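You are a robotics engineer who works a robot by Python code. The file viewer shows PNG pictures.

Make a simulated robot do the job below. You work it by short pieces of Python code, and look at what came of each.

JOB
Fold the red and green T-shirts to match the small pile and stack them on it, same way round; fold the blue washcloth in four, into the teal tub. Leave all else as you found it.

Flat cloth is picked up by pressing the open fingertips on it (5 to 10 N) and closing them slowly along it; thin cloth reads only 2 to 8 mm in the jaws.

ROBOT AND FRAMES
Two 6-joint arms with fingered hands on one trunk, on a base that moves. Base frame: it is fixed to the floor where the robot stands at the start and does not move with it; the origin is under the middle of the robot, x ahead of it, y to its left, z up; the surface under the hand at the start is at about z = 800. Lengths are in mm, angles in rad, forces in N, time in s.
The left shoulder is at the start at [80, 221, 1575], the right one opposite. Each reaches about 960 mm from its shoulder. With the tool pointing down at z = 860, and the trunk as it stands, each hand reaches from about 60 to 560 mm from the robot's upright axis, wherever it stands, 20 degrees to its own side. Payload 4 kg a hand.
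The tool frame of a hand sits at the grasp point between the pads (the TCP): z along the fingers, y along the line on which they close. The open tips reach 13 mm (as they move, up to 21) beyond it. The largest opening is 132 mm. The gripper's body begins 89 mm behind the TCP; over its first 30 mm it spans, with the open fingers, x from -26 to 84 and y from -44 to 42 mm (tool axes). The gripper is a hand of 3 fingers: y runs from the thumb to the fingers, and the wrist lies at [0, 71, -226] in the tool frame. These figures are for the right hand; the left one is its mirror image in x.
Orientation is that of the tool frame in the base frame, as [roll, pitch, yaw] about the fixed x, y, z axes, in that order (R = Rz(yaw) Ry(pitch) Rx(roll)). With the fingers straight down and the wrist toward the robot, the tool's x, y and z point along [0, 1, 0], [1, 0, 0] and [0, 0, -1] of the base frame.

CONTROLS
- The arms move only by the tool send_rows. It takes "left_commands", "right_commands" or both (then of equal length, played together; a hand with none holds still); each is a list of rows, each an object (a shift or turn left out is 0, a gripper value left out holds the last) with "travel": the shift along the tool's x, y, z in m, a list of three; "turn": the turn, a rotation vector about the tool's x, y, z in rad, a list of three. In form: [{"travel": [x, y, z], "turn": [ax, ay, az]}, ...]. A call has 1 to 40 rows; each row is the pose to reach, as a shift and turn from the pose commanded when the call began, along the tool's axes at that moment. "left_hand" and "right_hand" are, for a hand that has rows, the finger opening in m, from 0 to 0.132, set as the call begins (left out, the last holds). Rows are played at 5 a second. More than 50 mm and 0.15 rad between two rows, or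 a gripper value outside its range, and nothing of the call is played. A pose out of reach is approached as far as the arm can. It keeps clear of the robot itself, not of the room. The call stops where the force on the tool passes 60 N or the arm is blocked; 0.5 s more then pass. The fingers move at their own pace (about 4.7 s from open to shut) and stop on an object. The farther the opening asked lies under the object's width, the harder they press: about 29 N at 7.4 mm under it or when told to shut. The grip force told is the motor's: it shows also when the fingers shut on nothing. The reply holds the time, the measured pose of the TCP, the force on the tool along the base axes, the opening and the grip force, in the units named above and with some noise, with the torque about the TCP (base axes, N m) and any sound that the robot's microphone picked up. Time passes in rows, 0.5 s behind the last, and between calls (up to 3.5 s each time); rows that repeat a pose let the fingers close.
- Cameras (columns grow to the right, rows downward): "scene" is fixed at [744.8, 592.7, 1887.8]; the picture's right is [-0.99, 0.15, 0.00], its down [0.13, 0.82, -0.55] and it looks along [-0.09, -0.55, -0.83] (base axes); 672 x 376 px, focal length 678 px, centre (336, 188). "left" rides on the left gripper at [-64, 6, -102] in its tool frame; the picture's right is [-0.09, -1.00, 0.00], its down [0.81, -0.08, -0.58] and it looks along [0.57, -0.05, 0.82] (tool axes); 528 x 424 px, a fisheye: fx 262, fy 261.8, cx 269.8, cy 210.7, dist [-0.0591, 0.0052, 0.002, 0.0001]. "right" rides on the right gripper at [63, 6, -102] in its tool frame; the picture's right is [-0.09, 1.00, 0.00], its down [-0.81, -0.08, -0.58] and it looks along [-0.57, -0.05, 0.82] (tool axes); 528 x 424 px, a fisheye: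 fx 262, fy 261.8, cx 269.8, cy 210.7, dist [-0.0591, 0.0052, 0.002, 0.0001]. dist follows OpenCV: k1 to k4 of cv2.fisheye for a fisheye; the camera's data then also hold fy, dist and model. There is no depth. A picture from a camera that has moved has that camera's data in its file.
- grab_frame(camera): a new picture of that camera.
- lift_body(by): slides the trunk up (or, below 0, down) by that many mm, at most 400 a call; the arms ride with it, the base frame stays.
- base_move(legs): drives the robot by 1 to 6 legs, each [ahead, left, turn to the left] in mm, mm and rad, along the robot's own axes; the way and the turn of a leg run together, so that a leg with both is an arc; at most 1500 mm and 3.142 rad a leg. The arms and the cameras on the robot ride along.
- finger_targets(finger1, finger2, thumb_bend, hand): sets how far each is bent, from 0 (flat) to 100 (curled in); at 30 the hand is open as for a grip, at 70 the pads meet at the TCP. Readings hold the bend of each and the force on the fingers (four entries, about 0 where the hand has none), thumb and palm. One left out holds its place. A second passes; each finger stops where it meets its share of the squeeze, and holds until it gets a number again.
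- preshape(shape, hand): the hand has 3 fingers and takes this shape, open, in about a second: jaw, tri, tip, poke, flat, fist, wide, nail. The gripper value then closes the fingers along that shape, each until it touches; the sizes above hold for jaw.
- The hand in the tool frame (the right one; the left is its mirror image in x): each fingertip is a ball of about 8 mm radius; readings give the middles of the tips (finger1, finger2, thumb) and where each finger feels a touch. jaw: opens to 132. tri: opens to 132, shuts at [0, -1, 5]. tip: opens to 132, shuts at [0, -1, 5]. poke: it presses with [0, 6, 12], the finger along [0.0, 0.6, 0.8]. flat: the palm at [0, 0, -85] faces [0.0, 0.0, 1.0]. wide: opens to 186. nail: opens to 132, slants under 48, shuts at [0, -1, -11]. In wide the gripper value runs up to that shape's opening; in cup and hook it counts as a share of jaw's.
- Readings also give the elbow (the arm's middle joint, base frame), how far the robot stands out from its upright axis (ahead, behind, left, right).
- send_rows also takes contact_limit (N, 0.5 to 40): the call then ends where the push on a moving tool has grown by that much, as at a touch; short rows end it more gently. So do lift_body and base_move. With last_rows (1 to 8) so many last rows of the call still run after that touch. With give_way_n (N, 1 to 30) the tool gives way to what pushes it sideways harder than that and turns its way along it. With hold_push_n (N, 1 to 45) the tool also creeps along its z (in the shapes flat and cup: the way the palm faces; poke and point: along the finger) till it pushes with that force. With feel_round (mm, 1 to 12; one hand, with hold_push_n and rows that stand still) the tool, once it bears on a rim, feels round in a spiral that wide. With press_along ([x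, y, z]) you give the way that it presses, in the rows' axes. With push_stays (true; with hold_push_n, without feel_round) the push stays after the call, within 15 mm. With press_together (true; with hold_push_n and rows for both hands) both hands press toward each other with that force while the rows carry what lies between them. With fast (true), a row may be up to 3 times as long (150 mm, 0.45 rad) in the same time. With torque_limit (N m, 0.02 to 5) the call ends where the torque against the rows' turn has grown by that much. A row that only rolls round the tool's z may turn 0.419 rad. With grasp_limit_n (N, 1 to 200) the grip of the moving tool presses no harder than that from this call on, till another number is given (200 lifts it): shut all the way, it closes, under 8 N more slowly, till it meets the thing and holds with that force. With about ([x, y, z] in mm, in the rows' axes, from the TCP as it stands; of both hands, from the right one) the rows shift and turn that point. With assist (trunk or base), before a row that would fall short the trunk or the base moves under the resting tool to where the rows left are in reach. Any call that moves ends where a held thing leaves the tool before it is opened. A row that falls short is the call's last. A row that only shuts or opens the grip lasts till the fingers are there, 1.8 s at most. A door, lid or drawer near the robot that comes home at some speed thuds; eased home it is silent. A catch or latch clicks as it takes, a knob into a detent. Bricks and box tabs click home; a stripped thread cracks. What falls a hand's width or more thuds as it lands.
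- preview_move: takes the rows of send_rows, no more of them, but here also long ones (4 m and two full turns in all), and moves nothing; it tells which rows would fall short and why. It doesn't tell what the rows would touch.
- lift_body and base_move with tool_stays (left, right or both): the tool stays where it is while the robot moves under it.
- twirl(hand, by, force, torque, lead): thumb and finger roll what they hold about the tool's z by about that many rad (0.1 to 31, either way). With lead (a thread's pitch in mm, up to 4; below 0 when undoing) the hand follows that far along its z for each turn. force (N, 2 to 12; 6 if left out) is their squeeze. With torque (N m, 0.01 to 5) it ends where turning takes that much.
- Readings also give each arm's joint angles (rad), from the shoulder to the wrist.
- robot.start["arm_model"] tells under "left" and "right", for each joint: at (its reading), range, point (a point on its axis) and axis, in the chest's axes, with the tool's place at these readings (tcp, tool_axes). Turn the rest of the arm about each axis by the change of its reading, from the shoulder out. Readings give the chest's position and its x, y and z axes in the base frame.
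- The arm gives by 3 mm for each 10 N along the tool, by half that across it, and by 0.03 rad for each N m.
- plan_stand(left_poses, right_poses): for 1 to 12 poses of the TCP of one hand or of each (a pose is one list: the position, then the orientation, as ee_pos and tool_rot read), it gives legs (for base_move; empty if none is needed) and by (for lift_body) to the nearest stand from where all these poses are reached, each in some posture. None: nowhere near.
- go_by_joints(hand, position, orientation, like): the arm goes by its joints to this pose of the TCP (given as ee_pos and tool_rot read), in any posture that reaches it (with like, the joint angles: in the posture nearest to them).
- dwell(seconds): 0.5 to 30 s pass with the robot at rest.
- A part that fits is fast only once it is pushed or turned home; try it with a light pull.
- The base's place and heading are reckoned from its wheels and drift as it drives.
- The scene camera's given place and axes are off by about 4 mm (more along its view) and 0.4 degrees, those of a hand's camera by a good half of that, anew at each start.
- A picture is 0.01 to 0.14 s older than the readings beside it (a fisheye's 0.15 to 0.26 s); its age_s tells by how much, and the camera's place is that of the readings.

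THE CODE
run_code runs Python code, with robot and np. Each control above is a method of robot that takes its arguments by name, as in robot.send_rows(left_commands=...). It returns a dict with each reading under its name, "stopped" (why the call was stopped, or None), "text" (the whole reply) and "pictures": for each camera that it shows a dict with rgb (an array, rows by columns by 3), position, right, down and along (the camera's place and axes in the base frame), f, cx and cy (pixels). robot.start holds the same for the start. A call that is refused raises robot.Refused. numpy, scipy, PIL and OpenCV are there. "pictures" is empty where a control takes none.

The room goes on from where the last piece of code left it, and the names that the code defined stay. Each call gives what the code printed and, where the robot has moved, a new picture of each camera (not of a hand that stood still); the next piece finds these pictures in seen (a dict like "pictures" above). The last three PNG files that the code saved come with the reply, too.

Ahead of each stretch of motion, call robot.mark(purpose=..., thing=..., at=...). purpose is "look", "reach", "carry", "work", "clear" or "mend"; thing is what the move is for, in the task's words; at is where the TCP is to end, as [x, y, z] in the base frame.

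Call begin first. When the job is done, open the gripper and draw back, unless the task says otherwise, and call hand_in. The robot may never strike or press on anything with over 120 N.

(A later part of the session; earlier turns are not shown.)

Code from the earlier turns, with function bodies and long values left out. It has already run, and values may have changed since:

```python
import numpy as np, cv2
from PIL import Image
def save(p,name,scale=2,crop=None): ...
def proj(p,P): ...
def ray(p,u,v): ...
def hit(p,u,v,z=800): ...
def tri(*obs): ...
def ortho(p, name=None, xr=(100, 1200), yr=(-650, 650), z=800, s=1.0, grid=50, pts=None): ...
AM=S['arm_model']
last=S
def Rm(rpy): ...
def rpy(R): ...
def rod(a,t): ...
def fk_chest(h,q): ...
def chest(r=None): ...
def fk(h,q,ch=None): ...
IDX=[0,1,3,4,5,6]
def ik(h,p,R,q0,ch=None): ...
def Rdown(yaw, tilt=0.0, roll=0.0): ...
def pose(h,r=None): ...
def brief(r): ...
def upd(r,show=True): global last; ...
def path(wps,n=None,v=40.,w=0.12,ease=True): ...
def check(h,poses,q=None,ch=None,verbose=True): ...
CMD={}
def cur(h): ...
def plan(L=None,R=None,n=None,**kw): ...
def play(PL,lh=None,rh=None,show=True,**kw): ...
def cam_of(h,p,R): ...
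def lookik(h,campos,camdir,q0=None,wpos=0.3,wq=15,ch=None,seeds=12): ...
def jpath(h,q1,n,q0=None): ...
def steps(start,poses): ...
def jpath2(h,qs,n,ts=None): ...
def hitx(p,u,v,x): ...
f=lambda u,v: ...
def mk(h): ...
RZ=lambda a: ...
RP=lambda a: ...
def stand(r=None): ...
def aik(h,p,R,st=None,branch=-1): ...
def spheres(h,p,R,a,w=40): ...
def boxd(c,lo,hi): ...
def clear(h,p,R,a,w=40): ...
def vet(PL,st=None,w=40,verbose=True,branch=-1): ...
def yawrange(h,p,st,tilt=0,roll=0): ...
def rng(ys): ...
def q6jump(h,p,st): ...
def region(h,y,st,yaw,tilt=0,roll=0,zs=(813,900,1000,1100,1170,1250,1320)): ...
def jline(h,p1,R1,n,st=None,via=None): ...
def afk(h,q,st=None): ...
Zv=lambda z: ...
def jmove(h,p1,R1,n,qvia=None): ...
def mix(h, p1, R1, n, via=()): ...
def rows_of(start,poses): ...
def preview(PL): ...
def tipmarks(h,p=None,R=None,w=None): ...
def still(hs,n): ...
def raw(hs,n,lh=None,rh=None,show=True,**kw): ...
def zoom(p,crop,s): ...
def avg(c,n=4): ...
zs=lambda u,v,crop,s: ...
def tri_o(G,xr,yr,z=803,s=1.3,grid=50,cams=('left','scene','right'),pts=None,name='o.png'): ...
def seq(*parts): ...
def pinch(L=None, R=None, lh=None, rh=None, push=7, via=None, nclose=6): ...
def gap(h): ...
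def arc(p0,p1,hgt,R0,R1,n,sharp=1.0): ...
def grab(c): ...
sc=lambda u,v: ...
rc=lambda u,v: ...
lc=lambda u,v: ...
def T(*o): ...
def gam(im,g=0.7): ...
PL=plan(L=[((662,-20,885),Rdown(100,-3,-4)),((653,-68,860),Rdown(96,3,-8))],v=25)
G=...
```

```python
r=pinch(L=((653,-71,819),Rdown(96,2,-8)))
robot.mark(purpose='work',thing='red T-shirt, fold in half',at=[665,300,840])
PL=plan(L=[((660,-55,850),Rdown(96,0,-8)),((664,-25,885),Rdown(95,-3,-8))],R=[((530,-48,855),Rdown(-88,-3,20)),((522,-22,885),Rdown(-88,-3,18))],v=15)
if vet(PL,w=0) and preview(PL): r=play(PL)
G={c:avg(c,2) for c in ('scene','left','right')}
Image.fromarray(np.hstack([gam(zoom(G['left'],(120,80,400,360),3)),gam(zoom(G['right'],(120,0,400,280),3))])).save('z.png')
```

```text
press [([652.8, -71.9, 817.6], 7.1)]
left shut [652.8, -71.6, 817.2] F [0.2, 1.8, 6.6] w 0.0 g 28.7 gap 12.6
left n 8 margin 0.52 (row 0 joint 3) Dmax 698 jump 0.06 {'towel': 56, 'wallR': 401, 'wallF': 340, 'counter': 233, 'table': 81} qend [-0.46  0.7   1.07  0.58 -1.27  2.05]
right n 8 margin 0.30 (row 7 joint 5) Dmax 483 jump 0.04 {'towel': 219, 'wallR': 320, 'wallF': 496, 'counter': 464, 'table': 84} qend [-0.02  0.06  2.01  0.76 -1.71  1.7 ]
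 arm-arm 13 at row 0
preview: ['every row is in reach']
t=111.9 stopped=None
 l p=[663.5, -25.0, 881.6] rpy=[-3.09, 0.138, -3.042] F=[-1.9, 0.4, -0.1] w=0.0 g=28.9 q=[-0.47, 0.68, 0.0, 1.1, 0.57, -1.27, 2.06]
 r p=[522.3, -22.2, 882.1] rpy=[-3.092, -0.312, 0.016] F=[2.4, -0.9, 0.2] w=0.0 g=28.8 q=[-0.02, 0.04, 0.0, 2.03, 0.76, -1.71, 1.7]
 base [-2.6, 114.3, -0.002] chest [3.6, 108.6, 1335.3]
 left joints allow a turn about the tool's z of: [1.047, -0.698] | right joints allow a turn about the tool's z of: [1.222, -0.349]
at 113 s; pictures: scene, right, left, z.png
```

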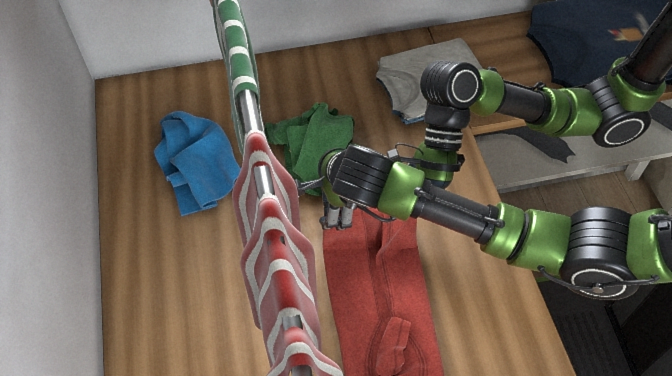

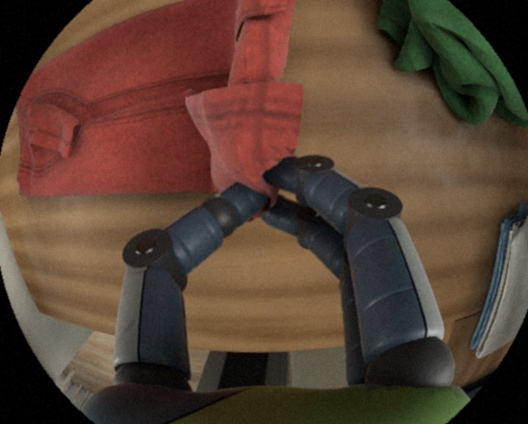

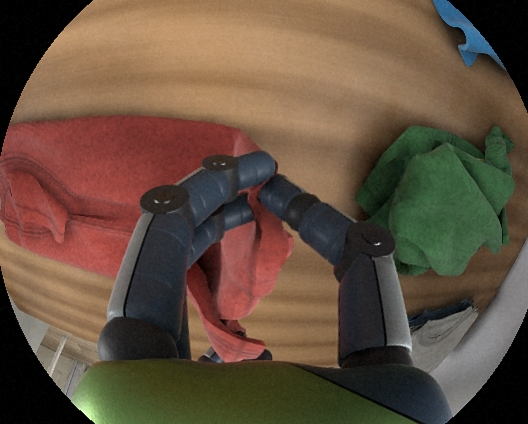

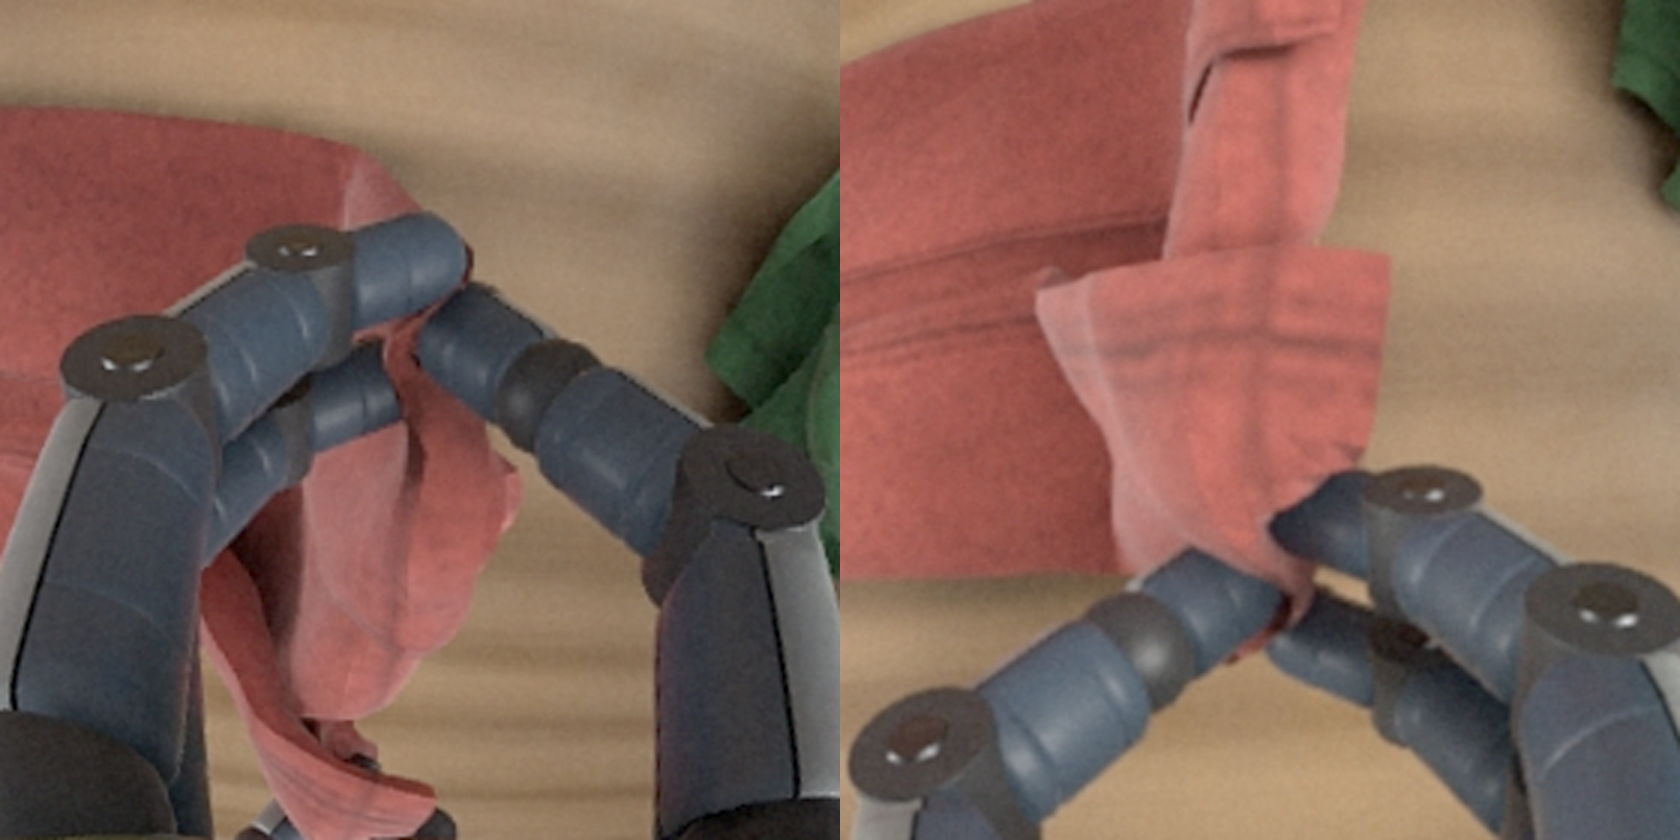

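```python
PL=plan(L=[((664,60,945),Rdown(94,-8,-10)),((664,160,955),Rdown(92,-14,-12))],R=[((523,60,945),Rdown(-90,-3,18)),((523,160,955),Rdown(-92,0,18))],v=25)
if vet(PL,w=0) and preview(PL): r=play(PL)
G={c:avg(c,3) for c in ('scene','left','right')}
tri_o(G,(460,760),(0,400),s=2,z=807,grid=20,cams=('left','right'))
```

```text
left n 11 margin 0.40 (row 10 joint 5) Dmax 648 jump 0.08 {'towel': 46, 'wallR': 460, 'wallF': 336, 'counter': 122, 'table': 152} qend [-0.09  0.51  1.54  0.89 -1.61  1.9 ]
right n 11 margin 0.28 (row 2 joint 5) Dmax 457 jump 0.06 {'towel': 173, 'wallR': 359, 'wallF': 491, 'counter': 294, 'table': 90} qend [-0.5   0.27  1.98  0.45 -1.62  2.16]
 arm-arm 31 at row 8
preview: ['every row is in reach']
t=116.5 stopped=None
 l p=[662.6, 161.2, 951.9] rpy=[-2.889, 0.2, -3.05] F=[-1.3, 0.1, -0.4] w=0.0 g=28.5 q=[-0.09, 0.49, 0.0, 1.57, 0.89, -1.61, 1.9]
 r p=[522.8, 160.1, 951.7] rpy=[-3.142, -0.311, -0.03] F=[1.8, -1.1, 1.3] w=0.0 g=28.5 q=[-0.5, 0.26, 0.0, 2.0, 0.45, -1.62, 2.16]
 base [-2.5, 114.3, -0.002] chest [3.6, 109.8, 1335.3]
 left joints allow a turn about the tool's z of: [0.698, -1.047] | right joints allow a turn about the tool's z of: [0.873, -0.524]
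at 118 s; pictures: scene, right, left, o.png
```

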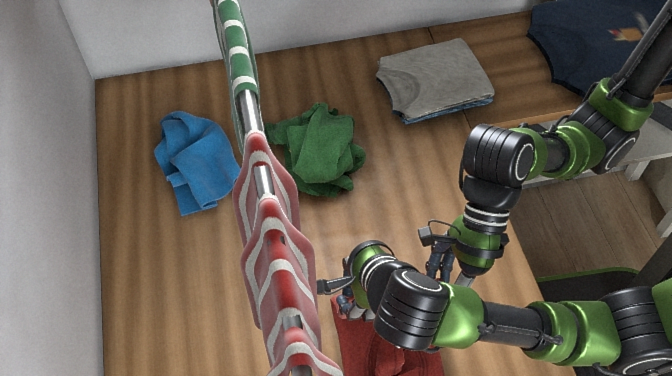

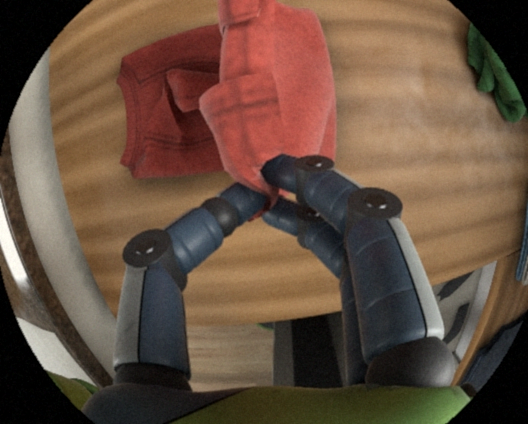

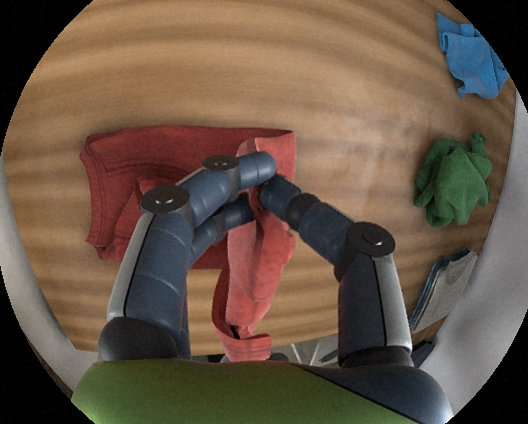

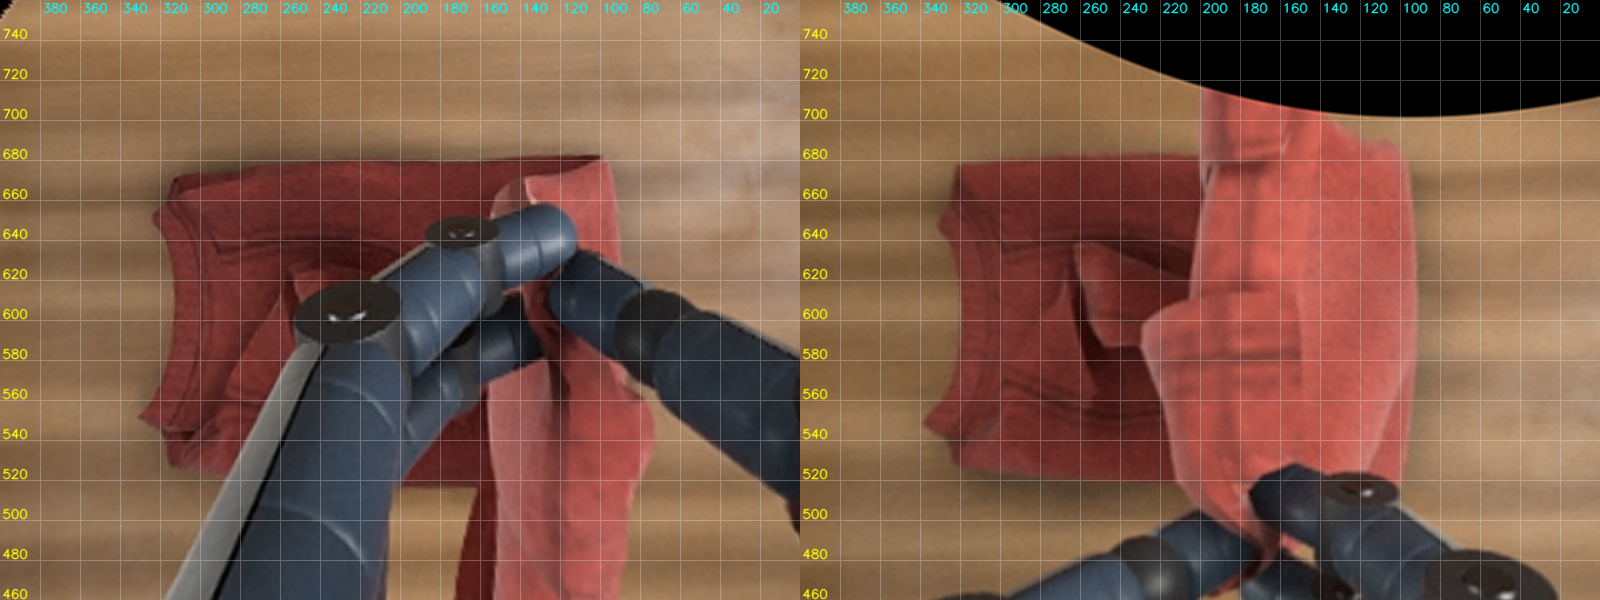

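```python
PL=plan(L=[((667,250,915),Rdown(91,-20,-10)),((669,300,842),Rdown(90,-26,-8))],R=[((526,250,915),Rdown(-92,2,20)),((528,302,842),Rdown(-92,4,22))],v=22)
if vet(PL,w=0) and preview(PL): r=play(PL)
G={c:avg(c,3) for c in ('scene','left','right')}
tri_o(G,(460,760),(40,380),s=1.85,z=812,grid=20)
```

```text
left n 11 margin 0.31 (row 8 joint 5) Dmax 659 jump 0.08 {'towel': 42, 'wallR': 658, 'wallF': 313, 'counter': 49, 'table': 91} qend [ 0.23  0.56  1.05  1.16 -1.69  1.42]
right n 11 margin 0.41 (row 0 joint 5) Dmax 584 jump 0.06 {'towel': 174, 'wallR': 380, 'wallF': 485, 'counter': 128, 'table': 94} qend [-0.78  0.37  1.47  0.22 -1.16  2.22]
 arm-arm 32 at row 8
preview: ['every row is in reach']
t=120.3 stopped=None
 l p=[667.6, 301.0, 838.3] rpy=[-2.68, 0.125, -3.076] F=[-1.7, 0.4, 0.4] w=0.0 g=29.1 q=[0.23, 0.54, 0.0, 1.07, 1.16, -1.69, 1.43]
 r p=[526.3, 301.9, 837.3] rpy=[3.064, -0.381, -0.001] F=[2.0, -1.7, 1.8] w=0.0 g=28.5 q=[-0.79, 0.36, 0.0, 1.48, 0.22, -1.16, 2.22]
 base [-2.6, 114.3, -0.002] chest [3.4, 110.7, 1335.3]
 left joints allow a turn about the tool's z of: [0.698, -1.396] | right joints allow a turn about the tool's z of: [0.524, -1.571]
at 121 s; pictures: scene, right, left, o.png
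```

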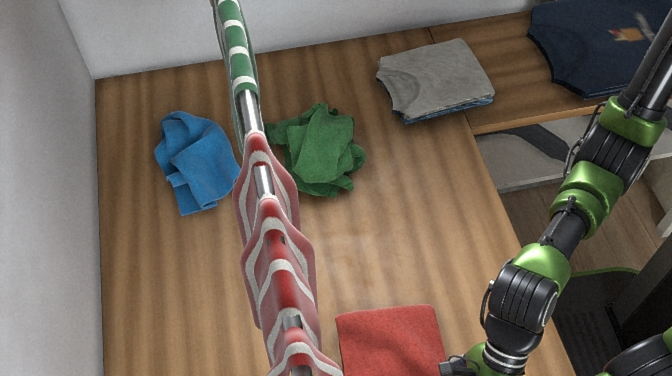

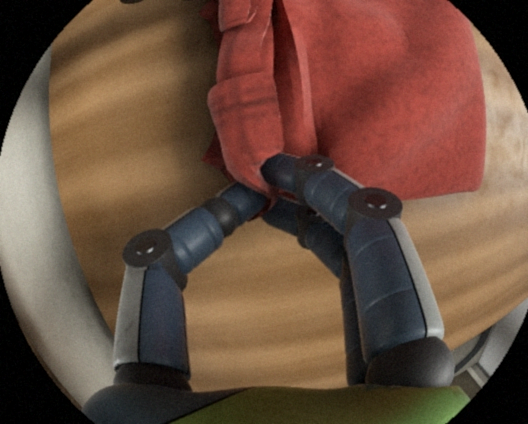

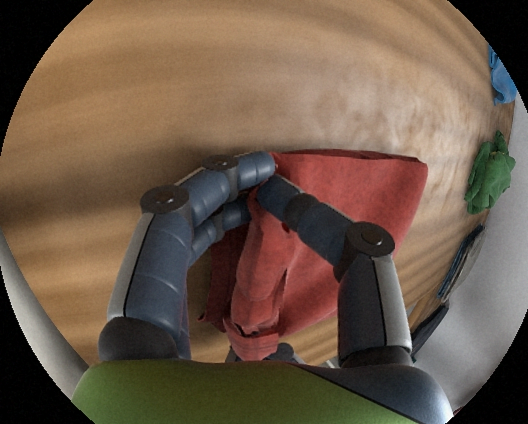

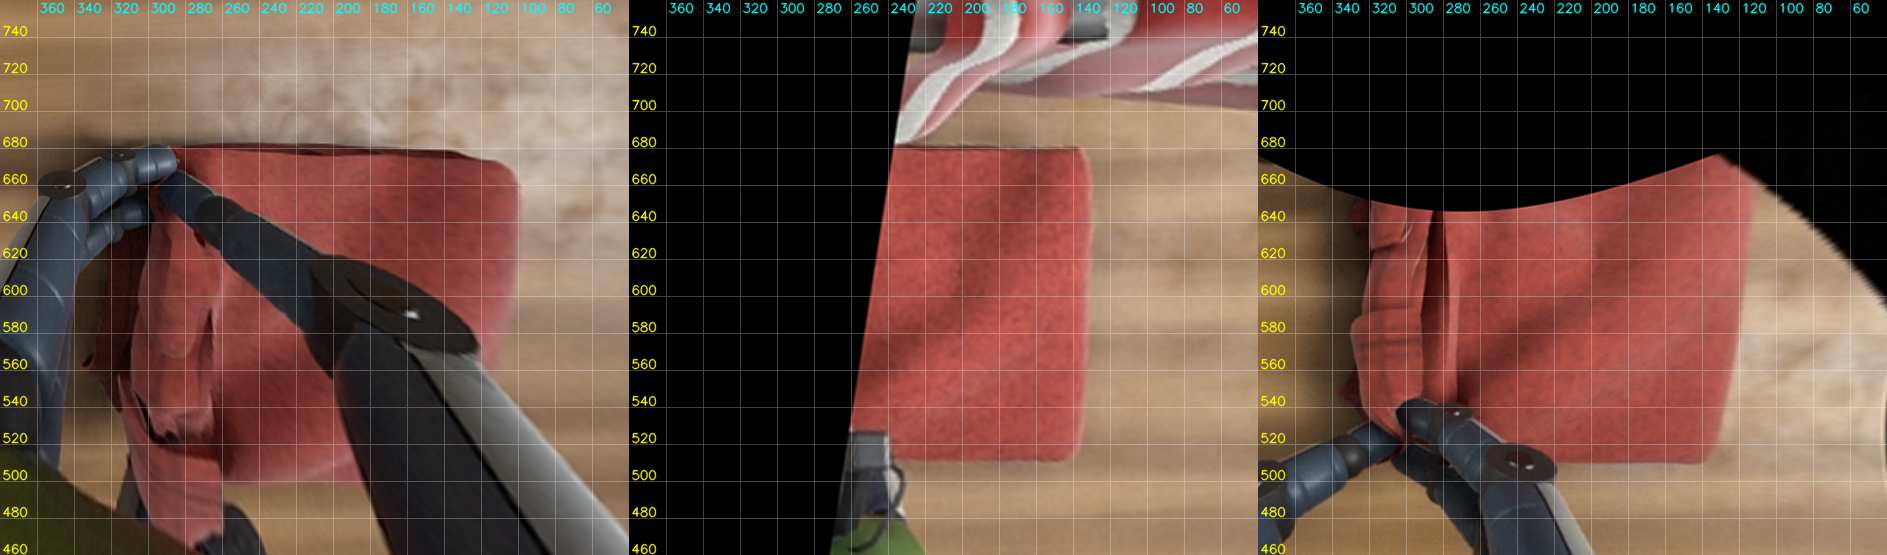

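```python
PL=plan(L=[((667,240,905),Rdown(91,-20,-10)),((665,185,938),Rdown(91,-16,-10)),((667,240,895),Rdown(91,-22,-10)),((669,270,845),Rdown(90,-26,-8))],
        R=[((526,240,905),Rdown(-92,2,20)),((524,185,938),Rdown(-92,1,20)),((526,238,895),Rdown(-92,2,20)),((528,267,845),Rdown(-92,4,22))],v=22)
if vet(PL,w=0) and preview(PL): r=play(PL)
G={c:avg(c,3) for c in ('scene','left','right')}
tri_o(G,(460,760),(40,380),s=1.85,z=815,grid=20)
```

```text
left n 16 margin 0.32 (row 0 joint 5) Dmax 653 jump 0.08 {'towel': 38, 'wallR': 677, 'wallF': 314, 'counter': 59, 'table': 94} qend [ 0.18  0.54  1.09  1.16 -1.65  1.46]
right n 16 margin 0.48 (row 8 joint 5) Dmax 576 jump 0.07 {'towel': 183, 'wallR': 382, 'wallF': 485, 'counter': 135, 'table': 97} qend [-0.73  0.31  1.57  0.25 -1.21  2.17]
 arm-arm 34 at row 1
preview: ['every row is in reach']
t=129.7 stopped=None
 l p=[668.1, 270.9, 841.0] rpy=[-2.682, 0.124, -3.075] F=[-1.5, 0.8, -0.6] w=0.0 g=28.5 q=[0.18, 0.52, 0.0, 1.12, 1.16, -1.65, 1.47]
 r p=[526.3, 267.6, 840.7] rpy=[3.063, -0.376, -0.004] F=[1.6, -1.1, 2.0] w=0.0 g=29.4 q=[-0.74, 0.3, 0.0, 1.58, 0.24, -1.21, 2.18]
 base [-2.6, 114.3, -0.002] chest [3.5, 110.7, 1335.3]
 left joints allow a turn about the tool's z of: [0.698, -1.396] | right joints allow a turn about the tool's z of: [0.524, -1.396]
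at 131 s; pictures: scene, right, left, o.png
```

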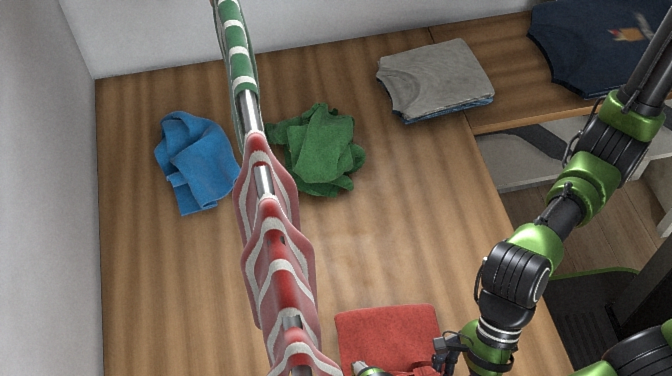

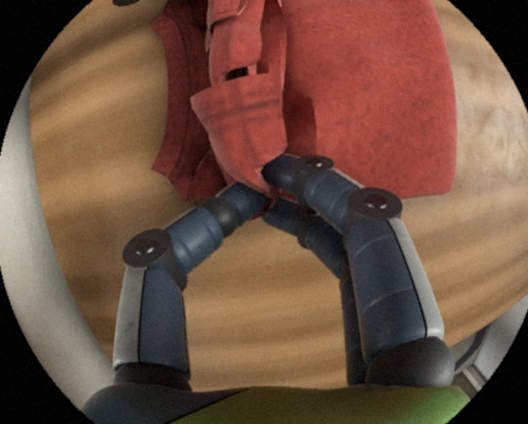

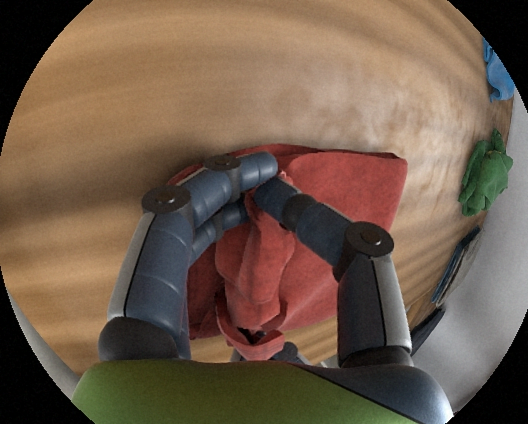

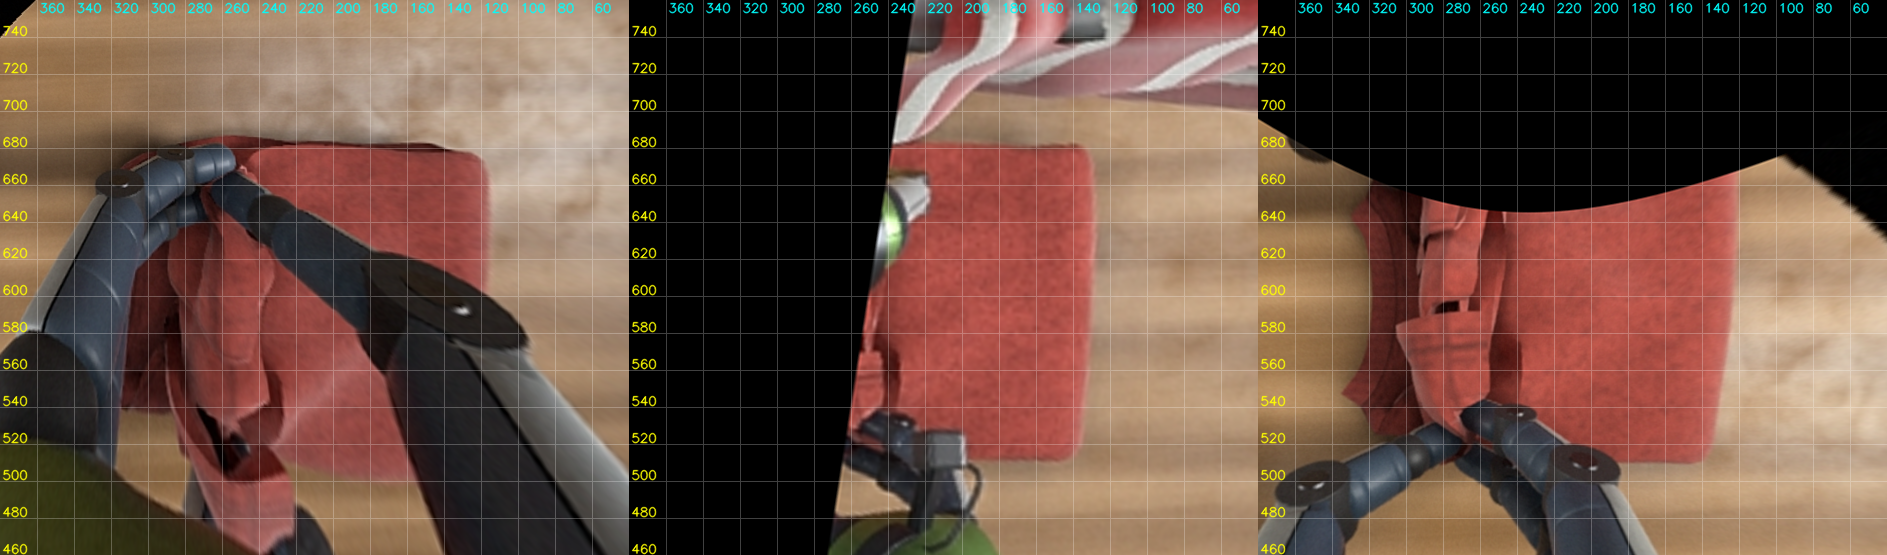

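```python
PL=plan(L=[((669,298,838),Rdown(90,-26,-8))],R=[((528,297,838),Rdown(-92,4,22))],n=3)
r=play(PL,show=False)
robot.mark(purpose='clear',thing='red T-shirt',at=[665,310,900])
r=play(still(('left','right'),4),lh=30,rh=30,show=False)
PL=plan(L=[((670,316,848),Rdown(90,-24,-8)),((665,315,905),Rdown(92,-12,-10))],R=[((520,312,850),Rdown(-92,3,22)),((495,290,905),Rdown(-100,0,18))],v=22)
if vet(PL,w=30) and preview(PL): r=play(PL)
G={c:avg(c,3) for c in ('scene','left','right')}
tri_o(G,(460,760),(40,380),s=1.85,z=815,grid=20)
```

```text
left n 6 margin 0.25 (row 5 joint 5) Dmax 660 jump 0.10 {'towel': 45, 'wallR': 787, 'wallF': 311, 'counter': 49, 'table': 91} qend [ 0.18  0.51  1.4   0.95 -1.76  1.65]
right n 6 margin 0.56 (row 5 joint 6) Dmax 582 jump 0.07 {'towel': 220, 'wallR': 395, 'wallF': 488, 'counter': 108, 'table': 95} qend [-0.8   0.34  1.72  0.18 -1.32  2.45]
 arm-arm 11 at row 4
preview: ['every row is in reach']
t=139.8 stopped=None
 l p=[664.4, 315.7, 901.1] rpy=[-2.922, 0.17, -3.064] F=[-0.1, -0.1, -0.8] w=30.4 g=0.1 q=[0.18, 0.5, 0.0, 1.42, 0.95, -1.76, 1.65]
 r p=[493.7, 290.4, 900.2] rpy=[3.138, -0.309, -0.173] F=[1.0, -0.3, 0.9] w=29.0 g=0.2 q=[-0.8, 0.33, 0.0, 1.72, 0.17, -1.32, 2.46]
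 base [-2.6, 114.3, -0.002] chest [3.6, 111.0, 1335.3]
 left joints allow a turn about the tool's z of: [0.349, -1.047] | right joints allow a turn about the tool's z of: [0.349, -1.222]
at 140 s; pictures: scene, right, left, o.png
```

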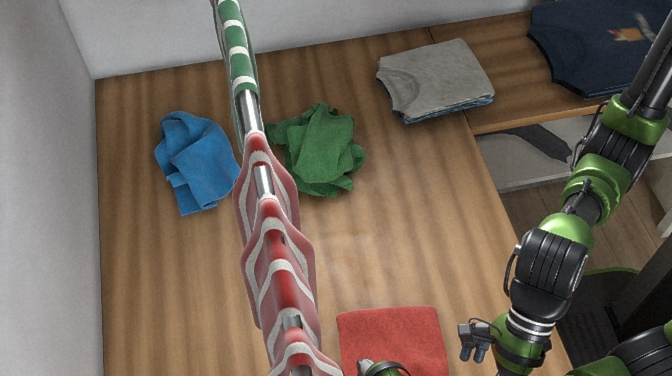

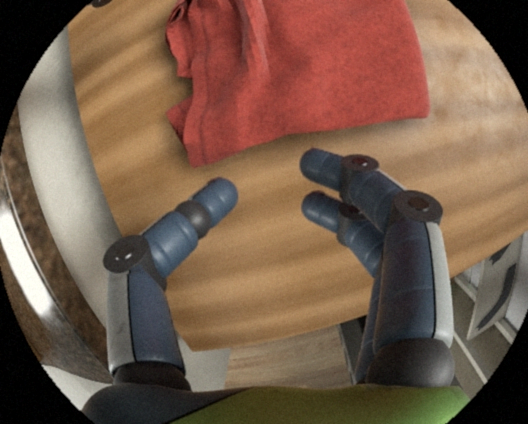

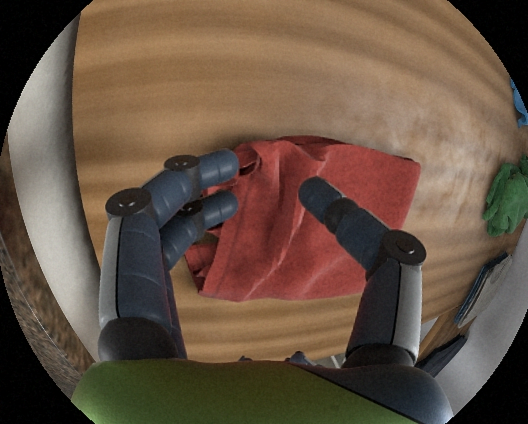

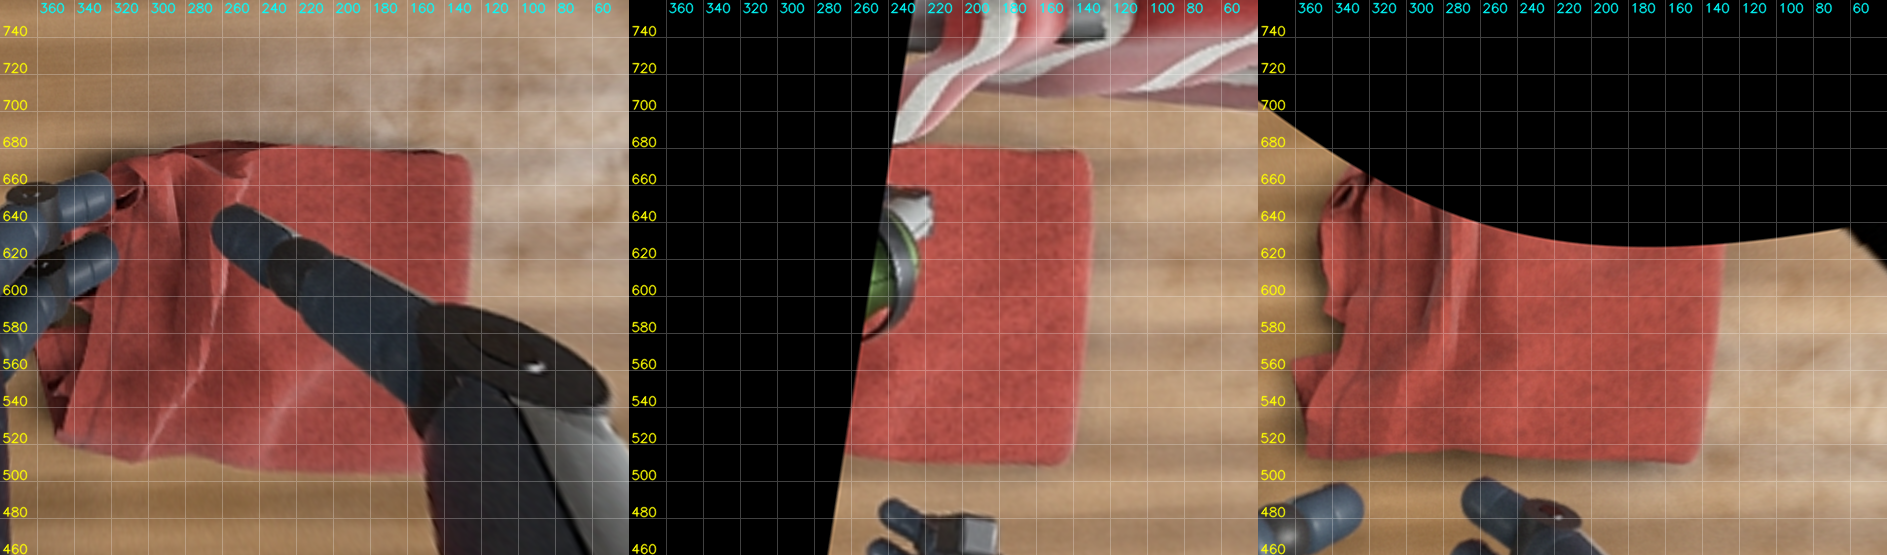

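```python
brief(last)
st=(3,110,1470,0)
for h in AM:
    p,R=pose(h); p=p+Zv(135); print(h,{k:round(v) for k,v in clear(h,p,R,aik(h,p,R,st))[0].items()})
def show(h,W,st,w=30):
    for p,R in W:
        p=np.array(p,float); a=aik(h,p,R,st); c=clear(h,p,R,a,w)[0]
        print(' ',h[0],p.round(),'mg %.2f j%d D %.0f'%(a['mg'],a['j'],a['D']),'q',a['q'].round(2)[IDX],'el',a['el'].round(),'W',a['W'].round(),{k:round(v) for k,v in c.items() if v<70})
show('right',[((596,232,832),Rdown(-138)),((533,150,832),Rdown(-86)),((470,70,832),Rdown(-35))],st,100)
print('pick')
show('left',[((535,155,820),Rdown(20)),((520,150,950),Rdown(20,25)),((480,140,1075),Rdown(20,45))],st)
show('right',[((570,28,820),Rdown(-158)),((555,22,950),Rdown(-158,-10)),((515,12,1075),Rdown(-155,-10))],st)
for st in ((3,110,1470,0),(3,0,1470,0),(-60,10,1470,-0.35),(-80,40,1470,-0.5)):
    print('pile',st)
    show('left',[((470,-272,1060),Rdown(12,35)),((380,-290,950),Rdown(12,35)),((285,-305,860),Rdown(12,35))],st)
    show('right',[((493,-402,1060),Rdown(-168,-20)),((403,-420,950),Rdown(-168,-25)),((308,-435,860),Rdown(-168,-30))],st)
    vet({'left':[(np.array([470,-272,1060.]),Rdown(12,35)),(np.array([285,-305,860.]),Rdown(12,35))],'right':[(np.array([493,-402,1060.]),Rdown(-168,-20)),(np.array([308,-435,860.]),Rdown(-168,-30))]},st,w=0)
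```

```text
t=139.8 stopped=None
 l p=[664.4, 315.7, 901.1] rpy=[-2.922, 0.17, -3.064] F=[-0.1, -0.1, -0.8] w=30.4 g=0.1 q=[0.18, 0.5, 0.0, 1.42, 0.95, -1.76, 1.65]
 r p=[493.7, 290.4, 900.2] rpy=[3.138, -0.309, -0.173] F=[1.0, -0.3, 0.9] w=29.0 g=0.2 q=[-0.8, 0.33, 0.0, 1.72, 0.17, -1.32, 2.46]
 base [-2.6, 114.3, -0.002] chest [3.6, 111.0, 1335.3]
 left joints allow a turn about the tool's z of: [0.349, -1.047] | right joints allow a turn about the tool's z of: [0.349, -1.222]
left {'towel': -5, 'wallR': 783, 'wallF': 323, 'counter': 176, 'table': 287}
right {'towel': 178, 'wallR': 394, 'wallF': 513, 'counter': 196, 'table': 273}
  r [596. 232. 832.] mg 0.13 j6 D 689 q [-0.57  0.54  0.81  0.17 -0.67  2.88] el [ 268.   10. 1168.] W [ 543.  185. 1058.] {}
  r [533. 150. 832.] mg 0.72 j5 D 647 q [-0.39  0.34  1.13  0.69 -1.29  1.76] el [ 227.  -49. 1130.] W [ 538.   79. 1058.] {}
  r [470.  70. 832.] mg 0.09 j5 D 627 q [-0.3   0.26  1.25  0.57 -1.92  1.  ] el [ 204.  -71. 1117.] W [ 528.   29. 1058.] {}
pick
  l [535. 155. 820.] mg 0.12 j5 D 691 q [-0.28  0.53  0.79  0.41 -1.89  0.65] el [ 292.  269. 1167.] W [ 602.  179. 1046.] {}
  l [520. 150. 950.] mg -0.06 j5 D 538 q [-0.43  0.22  1.67  0.21 -2.07  0.87] el [ 185.  281. 1112.] W [ 491.  139. 1184.] {}
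  l [ 480.  140. 1075.] mg -0.18 j5 D 420 q [-0.65  0.13  2.11 -0.09 -2.19  0.95] el [ 145.  280. 1103.] W [ 377.  103. 1285.] {}
  r [570.  28. 820.] mg 0.04 j6 D 612 q [-0.26  0.18  1.32  0.11 -0.81  2.97] el [ 177.  -85. 1107.] W [5.040e+02 1.000e+00 1.046e+03] {}
  r [555.  22. 950.] mg 0.02 j6 D 497 q [-0.24  0.03  1.84  0.13 -1.    2.98] el [ 126.  -99. 1096.] W [ 454.  -19. 1160.] {}
  r [ 515.   12. 1075.] mg 0.03 j6 D 394 q [-0.22  0.06  2.2   0.17 -1.4   2.97] el [ 135.  -98. 1098.] W [ 416.  -34. 1285.] {}
pile (3, 110, 1470, 0)
  l [ 470. -272. 1060.] mg -0.05 j3 D 721 q [-1.09  1.21  0.21  0.08 -1.45  1.29] el [ 246.    8. 1374.] W [ 400. -287. 1285.] {}
  l [ 380. -290.  950.] mg -0.22 j3 D 738 q [-1.22  1.06  0.21  0.09 -1.28  1.4 ] el [ 196.    6. 1320.] W [ 310. -305. 1175.] {}
  l [ 285. -305.  860.] mg -0.52 j3 D 768 q [-1.36  0.95  0.21  0.1  -1.16  1.53] el [ 145.   12. 1281.] W [ 215. -320. 1085.] {'table': 52}
  r [ 493. -402. 1060.] mg 0.54 j5 D 478 q [ 0.86  0.19  1.91  0.87 -1.46  2.27] el [ 148. -193. 1109.] W [ 352. -432. 1248.] {'wallR': 31}
  r [ 403. -420.  950.] mg 0.58 j5 D 515 q [ 1.11  0.    1.76  1.09 -1.43  1.86] el [  95. -146. 1095.] W [ 247. -453. 1125.] {'wallR': 17}
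  r [ 308. -435.  860.] mg 0.43 j5 D 580 q [ 1.4  -0.02  1.49  1.22 -1.57  1.46] el [  82. -140. 1094.] W [ 138. -471. 1020.] {'wallR': 6, 'table': 57}
left n 2 margin -0.52 (row 1 joint 3) Dmax 768 jump 0.29 {'towel': 265, 'wallR': 138, 'wallF': 596, 'counter': 475, 'table': 52} qend [-1.36  0.95  0.21  0.1  -1.16  1.53]
right n 2 margin 0.43 (row 1 joint 5) Dmax 580 jump 0.82 {'towel': 240, 'wallR': 6, 'wallF': 583, 'counter': 547, 'table': 57} qend [ 1.4  -0.02  1.49  1.22 -1.57  1.46]
 arm-arm -33 at row 1
pile (3, 0, 1470, 0)
  l [ 470. -272. 1060.] mg 0.06 j5 D 629 q [-1.    0.69  1.23  0.09 -1.95  1.25] el [ 221.   -5. 1204.] W [ 400. -287. 1285.] {}
  l [ 380. -290.  950.] mg 0.30 j5 D 646 q [-1.15  0.56  1.13  0.09 -1.71  1.37] el [ 171.   10. 1172.] W [ 310. -305. 1175.] {}
  l [ 285. -305.  860.] mg 0.55 j0 D 678 q [-1.32  0.53  0.91  0.09 -1.45  1.52] el [ 133.    4. 1167.] W [ 215. -320. 1085.] {'table': 52}
  r [ 493. -402. 1060.] mg 0.43 j3 D 412 q [ 0.65  0.    2.14  0.74 -1.37  2.43] el [ 108. -244. 1095.] W [ 352. -432. 1248.] {'wallR': 31}
  r [ 403. -420.  950.] mg 0.56 j3 D 449 q [ 0.94 -0.25  2.01  1.04 -1.28  1.93] el [  45. -176. 1097.] W [ 247. -453. 1125.] {'wallR': 17}
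  r [ 308. -435.  860.] mg 0.51 j5 D 518 q [ 1.33 -0.31  1.75  1.23 -1.5   1.46] el [  59. -146. 1101.] W [ 138. -471. 1020.] {'wallR': 6, 'table': 57}
left n 2 margin 0.06 (row 0 joint 5) Dmax 678 jump 0.50 {'towel': 265, 'wallR': 138, 'wallF': 596, 'counter': 445, 'table': 52} qend [-1.32  0.53  0.91  0.09 -1.45  1.52]
right n 2 margin 0.43 (row 0 joint 3) Dmax 518 jump 0.97 {'towel': 240, 'wallR': 6, 'wallF': 583, 'counter': 554, 'table': 57} qend [ 1.33 -0.31  1.75  1.23 -1.5   1.46]
 arm-arm -16 at row 1
pile (-60, 10, 1470, -0.35)
  l [ 470. -272. 1060.] mg -0.01 j5 D 602 q [-0.64  0.6   1.38  0.09 -2.01  1.24] el [ 220.  -12. 1183.] W [ 400. -287. 1285.] {}
  l [ 380. -290.  950.] mg 0.24 j5 D 620 q [-0.8   0.46  1.29  0.09 -1.77  1.37] el [ 169.    8. 1152.] W [ 310. -305. 1175.] {}
  l [ 285. -305.  860.] mg 0.49 j5 D 653 q [-0.97  0.42  1.09  0.09 -1.51  1.53] el [ 132.    9. 1144.] W [ 215. -320. 1085.] {'table': 52}
  r [ 493. -402. 1060.] mg 0.50 j6 D 518 q [ 0.11  0.3   1.75  0.62 -1.19  2.51] el [  66. -289. 1123.] W [ 352. -432. 1248.] {'wallR': 31}
  r [ 403. -420.  950.] mg 0.82 j3 D 520 q [ 0.28  0.02  1.74  0.91 -1.04  2.12] el [ -29. -250. 1096.] W [ 247. -453. 1125.] {'wallR': 17}
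  r [ 308. -435.  860.] mg 0.92 j5 D 553 q [ 0.53 -0.14  1.61  1.23 -1.09  1.64] el [ -76. -211. 1093.] W [ 138. -471. 1020.] {'wallR': 6, 'table': 57}
left n 2 margin -0.01 (row 0 joint 5) Dmax 653 jump 0.50 {'towel': 265, 'wallR': 138, 'wallF': 596, 'counter': 431, 'table': 52} qend [-0.97  0.42  1.09  0.09 -1.51  1.53]
right n 2 margin 0.50 (row 0 joint 6) Dmax 553 jump 0.87 {'towel': 240, 'wallR': 6, 'wallF': 583, 'counter': 628, 'table': 57} qend [ 0.53 -0.14  1.61  1.23 -1.09  1.64]
 arm-arm 7 at row 1
pile (-80, 40, 1470, -0.5)
  l [ 470. -272. 1060.] mg -0.00 j5 D 604 q [-0.5   0.61  1.37  0.09 -2.01  1.25] el [ 223.   -9. 1185.] W [ 400. -287. 1285.] {}
  l [ 380. -290.  950.] mg 0.25 j5 D 623 q [-0.66  0.48  1.27  0.09 -1.76  1.39] el [ 173.   10. 1154.] W [ 310. -305. 1175.] {}
  l [ 285. -305.  860.] mg 0.50 j5 D 657 q [-0.84  0.44  1.06  0.09 -1.5   1.54] el [ 136.    9. 1147.] W [ 215. -320. 1085.] {'table': 52}
  r [ 493. -402. 1060.] mg 0.56 j6 D 576 q [-0.03  0.46  1.5   0.65 -1.13  2.44] el [  58. -281. 1151.] W [ 352. -432. 1248.] {'wallR': 31}
  r [ 403. -420.  950.] mg 0.91 j6 D 569 q [ 0.12  0.19  1.53  0.92 -1.    2.09] el [ -32. -253. 1109.] W [ 247. -453. 1125.] {'wallR': 17}
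  r [ 308. -435.  860.] mg 0.97 j5 D 590 q [ 0.33  0.02  1.44  1.23 -1.03  1.65] el [ -89. -224. 1096.] W [ 138. -471. 1020.] {'wallR': 6, 'table': 57}
left n 2 margin -0.00 (row 0 joint 5) Dmax 657 jump 0.50 {'towel': 265, 'wallR': 138, 'wallF': 596, 'counter': 433, 'table': 52} qend [-0.84  0.44  1.06  0.09 -1.5   1.54]
right n 2 margin 0.56 (row 0 joint 6) Dmax 590 jump 0.79 {'towel': 240, 'wallR': 6, 'wallF': 583, 'counter': 643, 'table': 57} qend [ 0.33  0.02  1.44  1.23 -1.03  1.65]
 arm-arm 7 at row 1
at 140 s; pictures: none, as the robot has not moved
```

```python
robot.mark(purpose='reach',thing='folded red T-shirt',at=[596,228,836])
r=upd(robot.lift_body(by=135,tool_stays='both'),False); CMD.clear()
PL=plan(L=[((640,370,935),Rdown(70,0,-14)),((600,390,950),Rdown(40,20,-14))],R=[((530,250,905),Rdown(-118,0,10)),((596,228,865),Rdown(-138))],v=25)
if vet(PL,w=96) and preview(PL):
    r=play(PL,rh=96)
    G={c:avg(c,2) for c in ('scene','left','right')}
    tri_o(G,(460,760),(40,380),s=1.85,z=820,grid=20,pts=tipmarks('right'))
```

```text
left n 12 margin -0.04 (row 11 joint 5) Dmax 660 jump 0.09 {'towel': 36, 'wallR': 761, 'wallF': 325, 'counter': 55, 'table': 162} qend [ 0.2   0.31  1.54  0.38 -2.04  0.52]
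right n 12 margin 0.11 (row 11 joint 6) Dmax 668 jump 0.09 {'towel': 132, 'wallR': 389, 'wallF': 392, 'counter': 110, 'table': 125} qend [-0.56  0.5   0.99  0.16 -0.8   2.9 ]
 arm-arm 2 at row 6
at 142 s; pictures: scene
```

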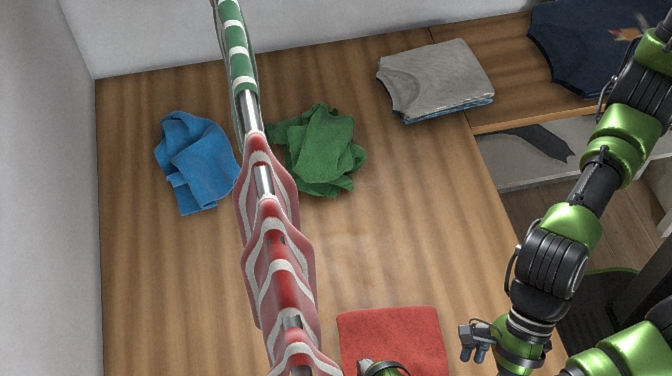

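```python
PL=plan(L=[((660,380,915),Rdown(76,-6,-16)),((650,400,925),Rdown(62,0,-22))],R=[((515,250,905),Rdown(-118,0,12)),((596,228,865),Rdown(-138))],v=25)
if vet(PL,w=70) and preview(PL):
    r=play(PL,rh=96)
    G={c:avg(c,2) for c in ('scene','left','right')}
    tri_o(G,(460,760),(40,380),s=1.85,z=820,grid=20,pts=tipmarks('right'))
```

```text
left n 9 margin 0.15 (row 8 joint 5) Dmax 664 jump 0.08 {'towel': 36, 'wallR': 777, 'wallF': 323, 'counter': 37, 'table': 159} qend [ 0.31  0.5   1.1   0.75 -1.86  0.76]
right n 9 margin 0.11 (row 8 joint 6) Dmax 668 jump 0.13 {'towel': 132, 'wallR': 388, 'wallF': 402, 'counter': 124, 'table': 125} qend [-0.56  0.5   0.99  0.16 -0.8   2.9 ]
 arm-arm 50 at row 5
preview: ['every row is in reach']
t=144.7 stopped=None
 l p=[649.5, 400.3, 925.4] rpy=[-3.138, 0.382, 2.658] F=[0.2, -0.2, -0.2] w=30.4 g=0.0 q=[0.32, 0.48, 0.0, 1.14, 0.76, -1.87, 0.77]
 r p=[596.9, 227.8, 866.8] rpy=[-3.138, -0.002, -0.834] F=[-0.6, 0.3, 0.4] w=95.7 g=0.1 q=[-0.56, 0.48, 0.0, 1.03, 0.15, -0.81, 2.9]
 base [-2.6, 114.3, -0.002] chest [4.1, 111.1, 1470.3]
 left joints allow a turn about the tool's z of: [0.524, -2.094] | right joints allow a turn about the tool's z of: [0.0, -1.222]
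at 145 s; pictures: scene, right, left, o.png
```

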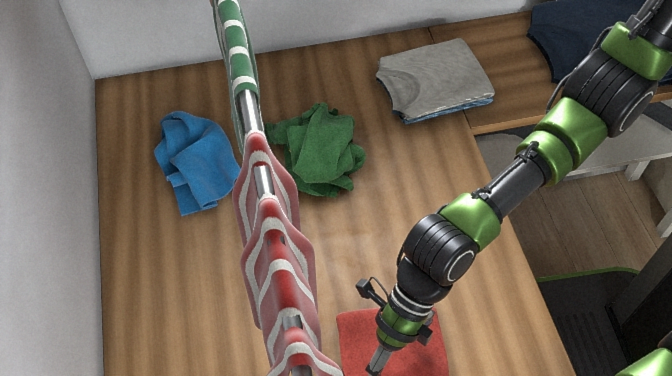

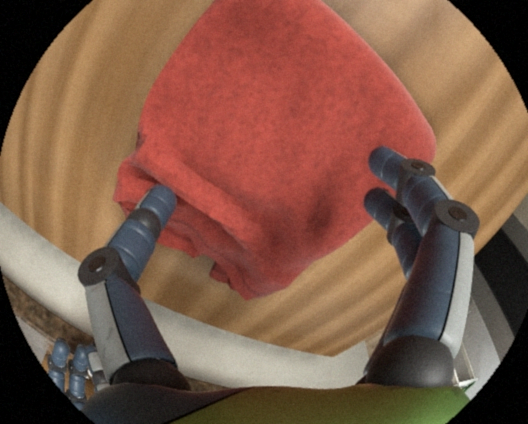

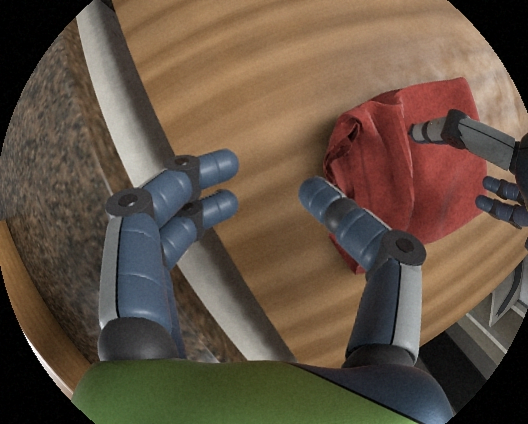

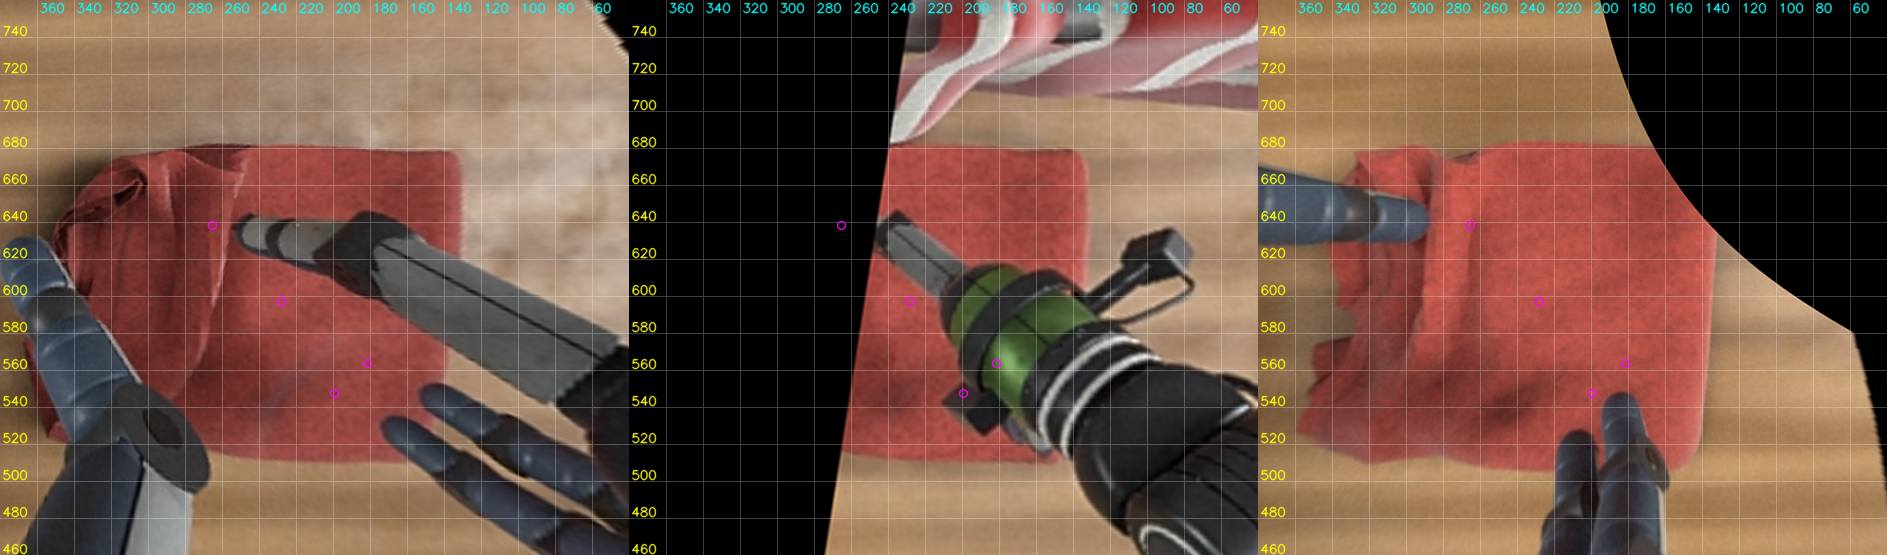

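```python
r=play(plan(R=[((596,216,832),Rdown(-138))],n=3),show=False)
for k in range(4):
    r=raw(('right',),3,hold_push_n=4,show=False); print(r['right_ee_pos'],r['right_contact_force'])
    if r['right_contact_force'][2]>3: break
z=r['right_ee_pos'][2]
robot.mark(purpose='work',thing='folded red T-shirt, turned on the table',at=[480,72,z])
PL=plan(R=[((480,72,z),Rdown(-36))],n=24)
if vet(PL,w=96) and preview(PL): r=play(PL,hold_push_n=4)
```

```text
[596.7, 215.9, 831.8] [0.2, 0.2, 1.5]
[596.7, 216.5, 830.0] [0.2, 0.2, 2.0]
[597.0, 215.5, 828.5] [0.2, -0.1, 1.7]
[596.6, 215.6, 826.9] [0.3, 0.1, 2.5]
right n 24 margin 0.12 (row 23 joint 5) Dmax 682 jump 0.12 {'towel': 150, 'wallR': 373, 'wallF': 397, 'counter': 206, 'table': 87} qend [-0.3   0.29  1.19  0.57 -1.89  0.99]
 arm-arm 98 at row 0
preview: ['every row is in reach']
t=155.2 stopped=None
 l p=[649.8, 400.2, 925.4] rpy=[-3.138, 0.382, 2.658] F=[0.1, 0.2, -0.3] w=30.4 g=0.2 q=[0.32, 0.49, 0.0, 1.13, 0.76, -1.87, 0.77]
 r p=[480.3, 73.7, 825.0] rpy=[3.141, -0.002, 0.937] F=[1.9, 2.0, 4.6] w=69.3 g=0.7 q=[-0.3, 0.28, 0.0, 1.21, 0.58, -1.88, 1.0]
 base [-2.5, 114.3, -0.002] chest [3.9, 110.8, 1470.3]
 right joints allow a turn about the tool's z of: [1.92, -0.349]
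at 155 s; pictures: scene, right
```

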